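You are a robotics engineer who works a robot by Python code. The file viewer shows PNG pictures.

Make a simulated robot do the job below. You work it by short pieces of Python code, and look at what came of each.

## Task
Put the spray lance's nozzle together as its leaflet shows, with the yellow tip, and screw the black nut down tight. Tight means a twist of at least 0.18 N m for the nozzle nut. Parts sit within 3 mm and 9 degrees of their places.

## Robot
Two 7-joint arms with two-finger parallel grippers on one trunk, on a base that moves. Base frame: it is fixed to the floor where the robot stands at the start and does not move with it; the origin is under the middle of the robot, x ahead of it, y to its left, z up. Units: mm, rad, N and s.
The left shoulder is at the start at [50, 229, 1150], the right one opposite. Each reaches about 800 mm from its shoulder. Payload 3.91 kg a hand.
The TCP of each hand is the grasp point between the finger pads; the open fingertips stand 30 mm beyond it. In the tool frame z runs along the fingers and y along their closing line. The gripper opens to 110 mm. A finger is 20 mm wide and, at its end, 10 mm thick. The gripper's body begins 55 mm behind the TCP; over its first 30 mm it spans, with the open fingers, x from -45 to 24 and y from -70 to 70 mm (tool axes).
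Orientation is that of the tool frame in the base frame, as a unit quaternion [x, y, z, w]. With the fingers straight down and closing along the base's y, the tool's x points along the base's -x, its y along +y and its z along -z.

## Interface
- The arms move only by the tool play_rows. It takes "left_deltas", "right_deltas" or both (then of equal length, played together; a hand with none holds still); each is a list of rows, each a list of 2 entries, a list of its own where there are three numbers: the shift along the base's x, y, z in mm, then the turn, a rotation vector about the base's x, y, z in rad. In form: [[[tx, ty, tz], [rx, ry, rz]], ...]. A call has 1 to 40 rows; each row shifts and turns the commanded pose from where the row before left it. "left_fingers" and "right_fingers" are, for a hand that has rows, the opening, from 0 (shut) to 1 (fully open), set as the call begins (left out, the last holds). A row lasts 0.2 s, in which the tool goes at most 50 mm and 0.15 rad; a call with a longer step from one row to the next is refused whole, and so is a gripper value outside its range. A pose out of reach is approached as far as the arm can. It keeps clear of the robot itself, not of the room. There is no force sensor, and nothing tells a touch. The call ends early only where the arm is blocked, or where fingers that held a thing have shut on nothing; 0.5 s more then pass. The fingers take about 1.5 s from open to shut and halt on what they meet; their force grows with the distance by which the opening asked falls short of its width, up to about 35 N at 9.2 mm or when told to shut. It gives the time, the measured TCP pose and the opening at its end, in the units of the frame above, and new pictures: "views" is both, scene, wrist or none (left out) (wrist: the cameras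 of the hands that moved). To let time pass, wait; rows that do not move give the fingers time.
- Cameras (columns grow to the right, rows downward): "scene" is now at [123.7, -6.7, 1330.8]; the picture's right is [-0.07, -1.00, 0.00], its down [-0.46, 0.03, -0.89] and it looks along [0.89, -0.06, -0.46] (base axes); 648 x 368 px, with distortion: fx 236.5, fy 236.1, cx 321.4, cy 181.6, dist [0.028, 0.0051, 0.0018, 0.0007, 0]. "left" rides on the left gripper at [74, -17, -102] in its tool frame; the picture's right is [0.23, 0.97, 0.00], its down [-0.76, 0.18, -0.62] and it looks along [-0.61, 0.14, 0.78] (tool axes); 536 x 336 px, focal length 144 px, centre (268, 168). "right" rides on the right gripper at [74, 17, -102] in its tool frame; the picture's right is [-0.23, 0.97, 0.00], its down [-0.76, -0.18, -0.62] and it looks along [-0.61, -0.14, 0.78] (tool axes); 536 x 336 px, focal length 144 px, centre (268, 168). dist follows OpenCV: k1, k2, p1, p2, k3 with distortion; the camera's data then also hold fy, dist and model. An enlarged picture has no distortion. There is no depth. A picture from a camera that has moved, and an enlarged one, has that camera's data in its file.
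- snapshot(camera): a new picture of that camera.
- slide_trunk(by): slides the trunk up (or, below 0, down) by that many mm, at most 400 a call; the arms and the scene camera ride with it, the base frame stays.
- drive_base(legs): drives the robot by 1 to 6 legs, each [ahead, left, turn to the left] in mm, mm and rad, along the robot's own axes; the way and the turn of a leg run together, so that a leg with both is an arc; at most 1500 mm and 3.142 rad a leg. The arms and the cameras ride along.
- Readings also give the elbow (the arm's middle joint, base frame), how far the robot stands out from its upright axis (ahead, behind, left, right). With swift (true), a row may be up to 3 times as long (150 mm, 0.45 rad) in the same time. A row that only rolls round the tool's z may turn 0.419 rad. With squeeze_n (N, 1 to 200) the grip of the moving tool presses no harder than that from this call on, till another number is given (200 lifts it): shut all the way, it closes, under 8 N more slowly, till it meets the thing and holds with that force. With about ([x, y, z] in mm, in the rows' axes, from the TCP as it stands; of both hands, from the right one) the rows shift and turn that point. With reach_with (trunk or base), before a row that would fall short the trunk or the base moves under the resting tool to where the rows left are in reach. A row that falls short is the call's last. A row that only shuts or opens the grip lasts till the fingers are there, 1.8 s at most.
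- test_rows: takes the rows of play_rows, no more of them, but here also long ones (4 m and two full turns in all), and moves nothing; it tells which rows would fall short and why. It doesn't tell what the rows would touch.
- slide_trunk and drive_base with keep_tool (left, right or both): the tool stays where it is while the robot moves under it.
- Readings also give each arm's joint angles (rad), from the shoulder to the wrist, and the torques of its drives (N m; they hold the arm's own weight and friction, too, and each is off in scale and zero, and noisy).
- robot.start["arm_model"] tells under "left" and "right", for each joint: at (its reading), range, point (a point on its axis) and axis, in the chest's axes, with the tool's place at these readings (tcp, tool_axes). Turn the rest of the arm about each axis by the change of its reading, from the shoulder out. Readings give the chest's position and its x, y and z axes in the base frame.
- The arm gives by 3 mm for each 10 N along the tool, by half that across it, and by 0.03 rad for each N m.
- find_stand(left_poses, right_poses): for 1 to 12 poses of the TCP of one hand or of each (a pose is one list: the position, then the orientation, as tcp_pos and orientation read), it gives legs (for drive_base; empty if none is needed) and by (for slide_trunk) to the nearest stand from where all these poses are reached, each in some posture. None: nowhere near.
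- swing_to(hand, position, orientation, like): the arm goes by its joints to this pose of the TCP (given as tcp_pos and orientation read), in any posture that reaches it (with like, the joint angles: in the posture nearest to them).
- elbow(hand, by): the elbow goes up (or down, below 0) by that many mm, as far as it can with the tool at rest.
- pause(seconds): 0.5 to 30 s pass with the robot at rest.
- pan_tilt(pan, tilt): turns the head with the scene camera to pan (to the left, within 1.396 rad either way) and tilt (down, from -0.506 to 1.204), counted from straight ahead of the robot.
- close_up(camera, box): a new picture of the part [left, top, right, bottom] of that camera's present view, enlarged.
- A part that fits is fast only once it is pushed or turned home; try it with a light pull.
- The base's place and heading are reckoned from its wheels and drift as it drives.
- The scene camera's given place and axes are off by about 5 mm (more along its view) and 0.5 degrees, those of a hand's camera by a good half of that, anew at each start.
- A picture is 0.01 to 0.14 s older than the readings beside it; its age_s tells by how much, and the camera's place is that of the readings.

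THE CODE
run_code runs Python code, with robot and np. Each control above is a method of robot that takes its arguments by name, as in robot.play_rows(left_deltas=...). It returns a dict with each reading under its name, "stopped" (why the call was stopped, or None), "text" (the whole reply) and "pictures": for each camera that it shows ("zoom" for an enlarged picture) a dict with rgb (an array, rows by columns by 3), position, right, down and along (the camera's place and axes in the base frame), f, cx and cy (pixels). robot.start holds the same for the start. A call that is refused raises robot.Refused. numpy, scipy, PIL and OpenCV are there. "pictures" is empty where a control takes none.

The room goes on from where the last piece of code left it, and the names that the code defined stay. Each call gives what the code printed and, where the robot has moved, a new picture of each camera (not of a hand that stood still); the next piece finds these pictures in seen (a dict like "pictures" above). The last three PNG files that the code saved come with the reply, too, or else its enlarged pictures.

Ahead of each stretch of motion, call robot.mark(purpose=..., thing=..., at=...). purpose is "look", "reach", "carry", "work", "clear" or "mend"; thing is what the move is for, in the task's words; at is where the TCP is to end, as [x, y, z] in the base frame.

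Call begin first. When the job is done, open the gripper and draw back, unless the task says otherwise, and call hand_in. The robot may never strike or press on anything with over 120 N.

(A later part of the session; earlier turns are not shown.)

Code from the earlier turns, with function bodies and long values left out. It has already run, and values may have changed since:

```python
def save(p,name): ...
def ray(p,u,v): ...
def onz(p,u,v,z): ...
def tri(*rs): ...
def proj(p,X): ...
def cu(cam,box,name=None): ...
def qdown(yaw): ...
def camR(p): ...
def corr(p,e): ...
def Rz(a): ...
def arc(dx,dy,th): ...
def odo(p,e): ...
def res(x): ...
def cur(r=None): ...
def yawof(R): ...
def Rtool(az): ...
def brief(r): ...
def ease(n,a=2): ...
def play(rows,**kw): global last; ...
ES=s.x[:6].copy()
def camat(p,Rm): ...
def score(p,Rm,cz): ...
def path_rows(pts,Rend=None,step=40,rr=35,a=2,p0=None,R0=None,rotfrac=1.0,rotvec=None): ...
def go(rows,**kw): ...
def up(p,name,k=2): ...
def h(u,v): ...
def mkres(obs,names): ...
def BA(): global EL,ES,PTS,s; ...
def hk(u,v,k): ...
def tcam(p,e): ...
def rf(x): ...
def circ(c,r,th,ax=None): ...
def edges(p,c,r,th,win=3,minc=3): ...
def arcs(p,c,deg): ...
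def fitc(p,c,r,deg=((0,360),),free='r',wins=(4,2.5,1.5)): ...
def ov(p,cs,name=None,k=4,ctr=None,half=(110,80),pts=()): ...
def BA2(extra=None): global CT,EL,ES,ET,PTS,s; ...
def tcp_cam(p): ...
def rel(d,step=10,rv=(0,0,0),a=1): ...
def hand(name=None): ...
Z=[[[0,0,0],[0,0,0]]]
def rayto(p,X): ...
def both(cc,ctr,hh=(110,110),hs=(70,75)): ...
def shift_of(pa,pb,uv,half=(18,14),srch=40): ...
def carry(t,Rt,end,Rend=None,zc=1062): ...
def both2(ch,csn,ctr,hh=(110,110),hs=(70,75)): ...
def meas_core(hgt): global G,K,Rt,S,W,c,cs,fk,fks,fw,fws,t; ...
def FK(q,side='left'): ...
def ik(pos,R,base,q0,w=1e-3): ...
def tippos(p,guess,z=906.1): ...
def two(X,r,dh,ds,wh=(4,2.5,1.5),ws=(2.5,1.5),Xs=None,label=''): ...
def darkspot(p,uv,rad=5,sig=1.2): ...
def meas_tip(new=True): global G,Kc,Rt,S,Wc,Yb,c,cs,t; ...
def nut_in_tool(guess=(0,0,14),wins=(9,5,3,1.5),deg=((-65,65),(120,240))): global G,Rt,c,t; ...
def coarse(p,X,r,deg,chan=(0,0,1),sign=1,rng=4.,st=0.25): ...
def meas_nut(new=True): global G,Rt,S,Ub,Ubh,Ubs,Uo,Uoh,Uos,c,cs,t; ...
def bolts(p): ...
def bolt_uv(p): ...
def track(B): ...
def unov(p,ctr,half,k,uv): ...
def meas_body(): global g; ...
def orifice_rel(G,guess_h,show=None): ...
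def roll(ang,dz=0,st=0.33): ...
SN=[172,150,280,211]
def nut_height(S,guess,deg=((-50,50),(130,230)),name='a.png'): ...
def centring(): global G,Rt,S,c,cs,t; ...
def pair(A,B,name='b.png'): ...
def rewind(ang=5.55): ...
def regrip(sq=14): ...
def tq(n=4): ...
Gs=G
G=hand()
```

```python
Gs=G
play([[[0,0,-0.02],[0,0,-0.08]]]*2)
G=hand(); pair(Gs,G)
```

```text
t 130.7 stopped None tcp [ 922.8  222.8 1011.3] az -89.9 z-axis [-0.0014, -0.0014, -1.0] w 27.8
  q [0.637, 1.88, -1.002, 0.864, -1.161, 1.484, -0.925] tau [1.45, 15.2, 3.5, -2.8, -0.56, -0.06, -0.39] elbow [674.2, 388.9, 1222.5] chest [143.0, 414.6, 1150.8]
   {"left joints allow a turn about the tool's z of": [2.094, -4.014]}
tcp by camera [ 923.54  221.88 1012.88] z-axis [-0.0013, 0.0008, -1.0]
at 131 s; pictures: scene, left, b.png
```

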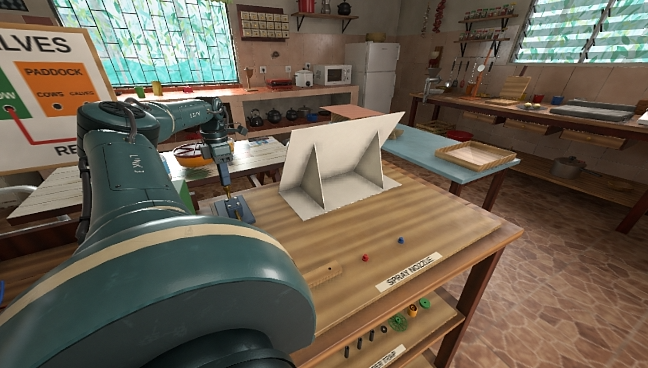

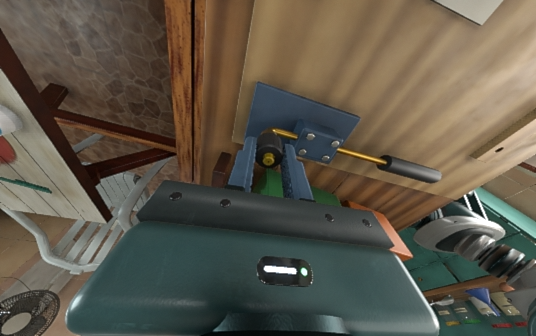

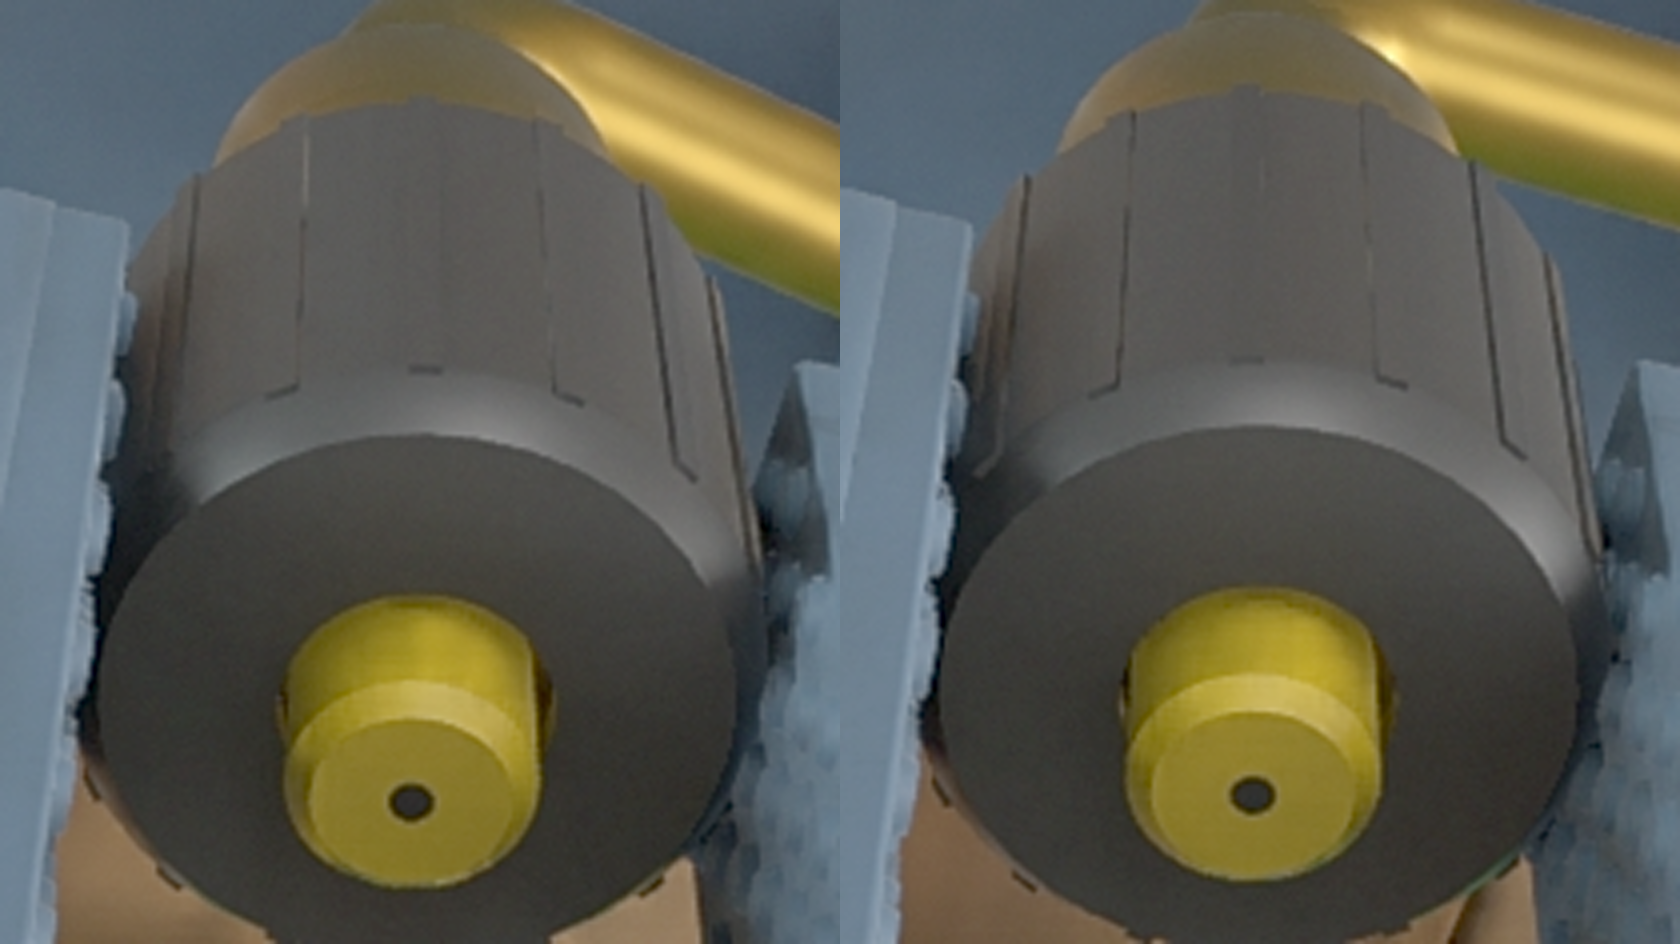

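```python
robot.mark(purpose='clear',thing='black nut',at=[840,235,1140])
play(Z,left_fingers=60/110)
p,R=cur()
go(path_rows([[p[0],p[1],1100],[840,235,1140]],rr=40,step=32,a=2),left_fingers=1.0)
S=cu('scene',SN); nut_height(S,1000.3,deg=((-60,60),(100,140),(220,260)))
Wd=cu('scene',[170,100,470,300]); up(Wd,'b.png')
SF=cu('scene',[310,225,418,286]); cs=corr(SF,ES); ov(cs,[(PTS['red'],4),(PTS['blue'],4)],'c.png',k=2,half=(320,180),ctr=(324,186))
```

```text
t 131.4 stopped None tcp [ 923.6  222.7 1011.6] az -90.4 z-axis [-0.0028, 0.0, -1.0] w 60.0
  q [0.639, 1.88, -1.002, 0.864, -1.162, 1.485, -0.935] tau [1.13, 13.83, 4.0, -2.41, 0.01, -0.03, 0.01] elbow [674.2, 388.9, 1222.5] chest [143.2, 414.8, 1150.8]
   {"left joints allow a turn about the tool's z of": [2.094, -4.014]}
t 133.4 stopped None tcp [ 841.3  234.6 1138.3] az -90.4 z-axis [0.0, 0.0, -1.0] w 109.9
  q [0.742, 2.178, -0.838, 1.265, -1.155, 1.7, -0.695] tau [-0.38, 11.02, 5.07, -2.63, 0.08, 0.09, -0.04] elbow [636.5, 452.2, 1283.4] chest [143.7, 414.6, 1150.5]
   {"left joints allow a turn about the tool's z of": [2.269, -4.189]}
scene: nut top 1000.17 (0.151, 50) tip top 1006.38 tip above nut 6.2
at 133 s; pictures: scene, left, a.png, b.png, c.png
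```

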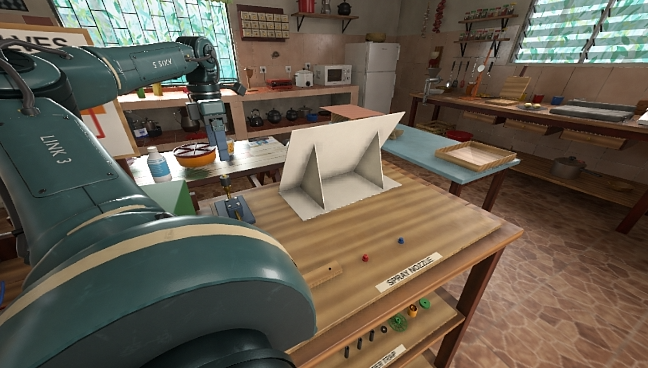

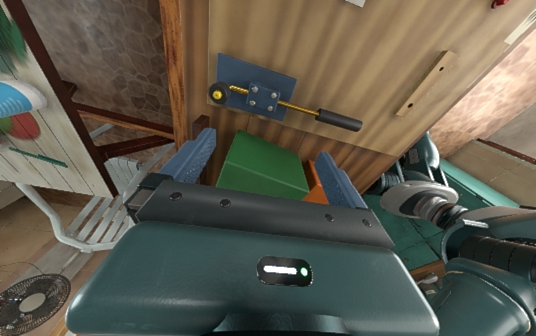

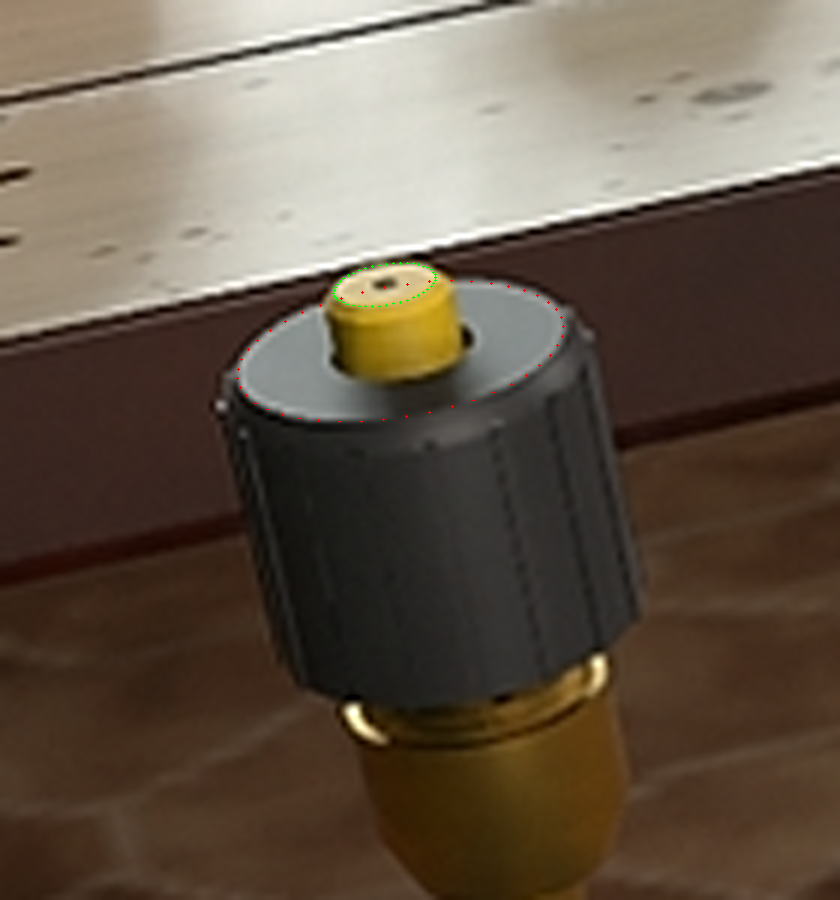

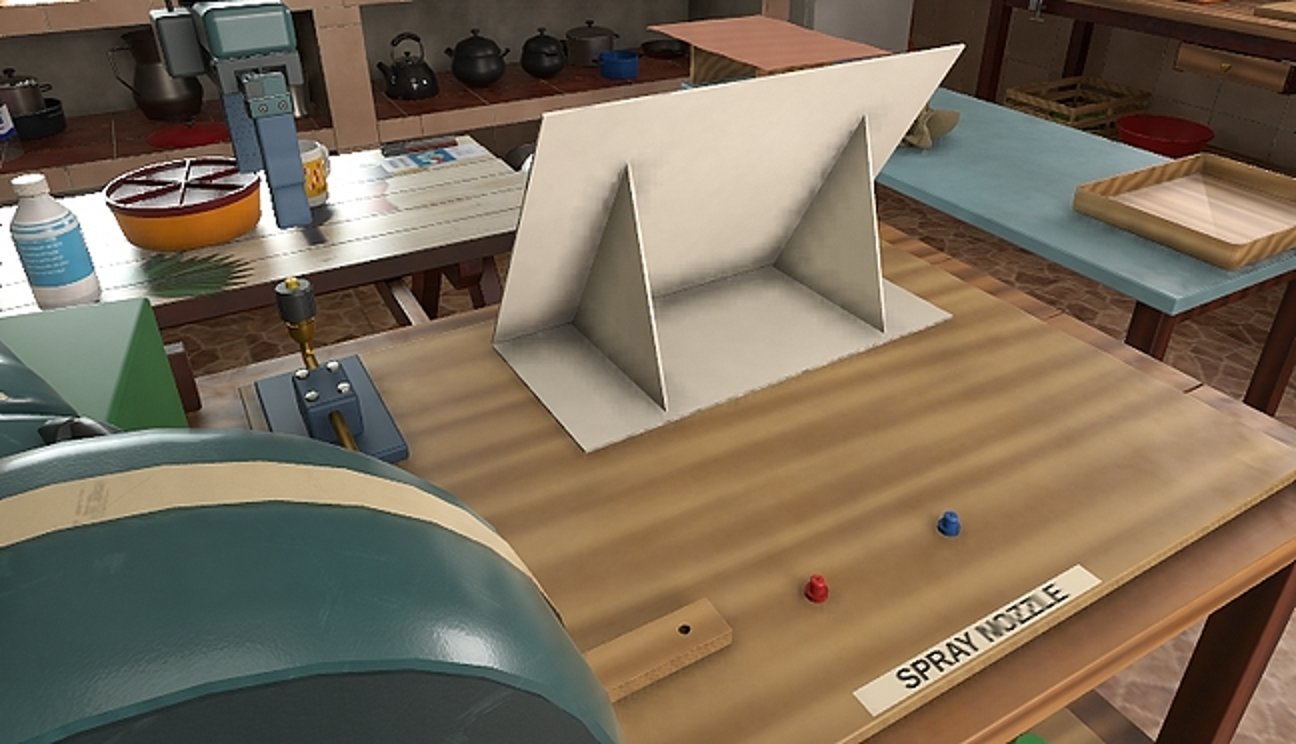

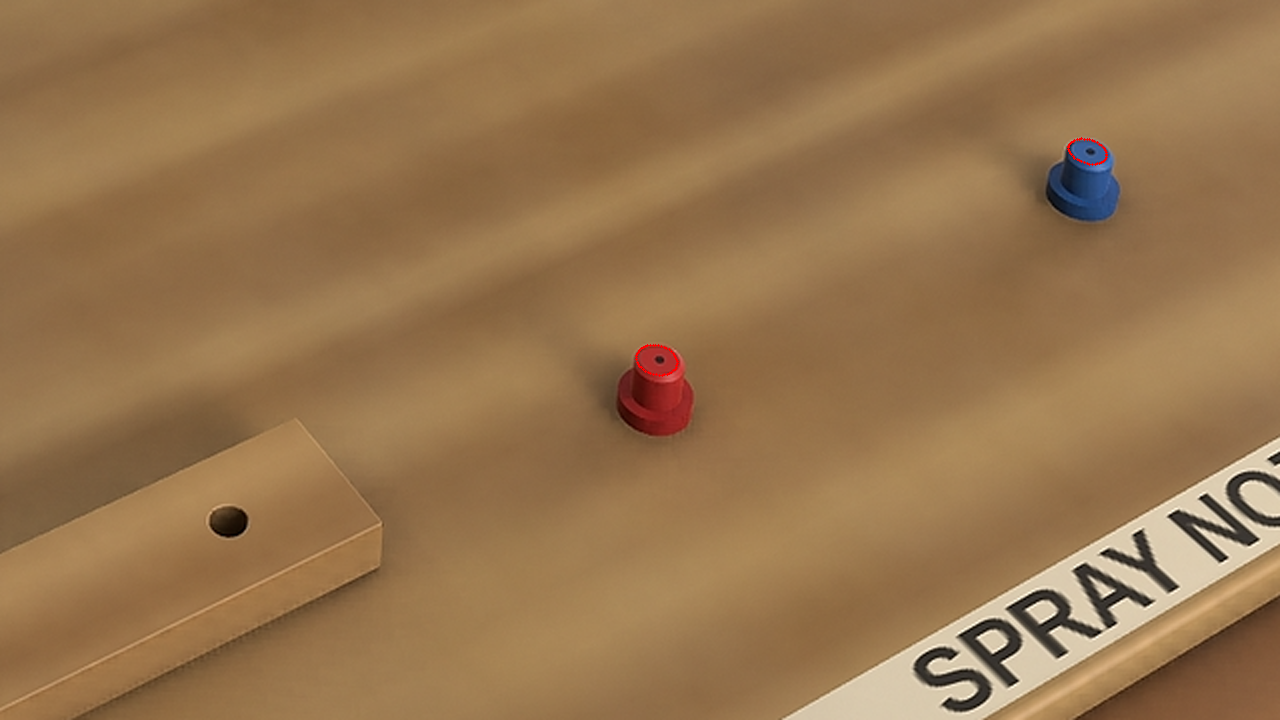

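Request:
hand_in()

```text
Handed in.
```

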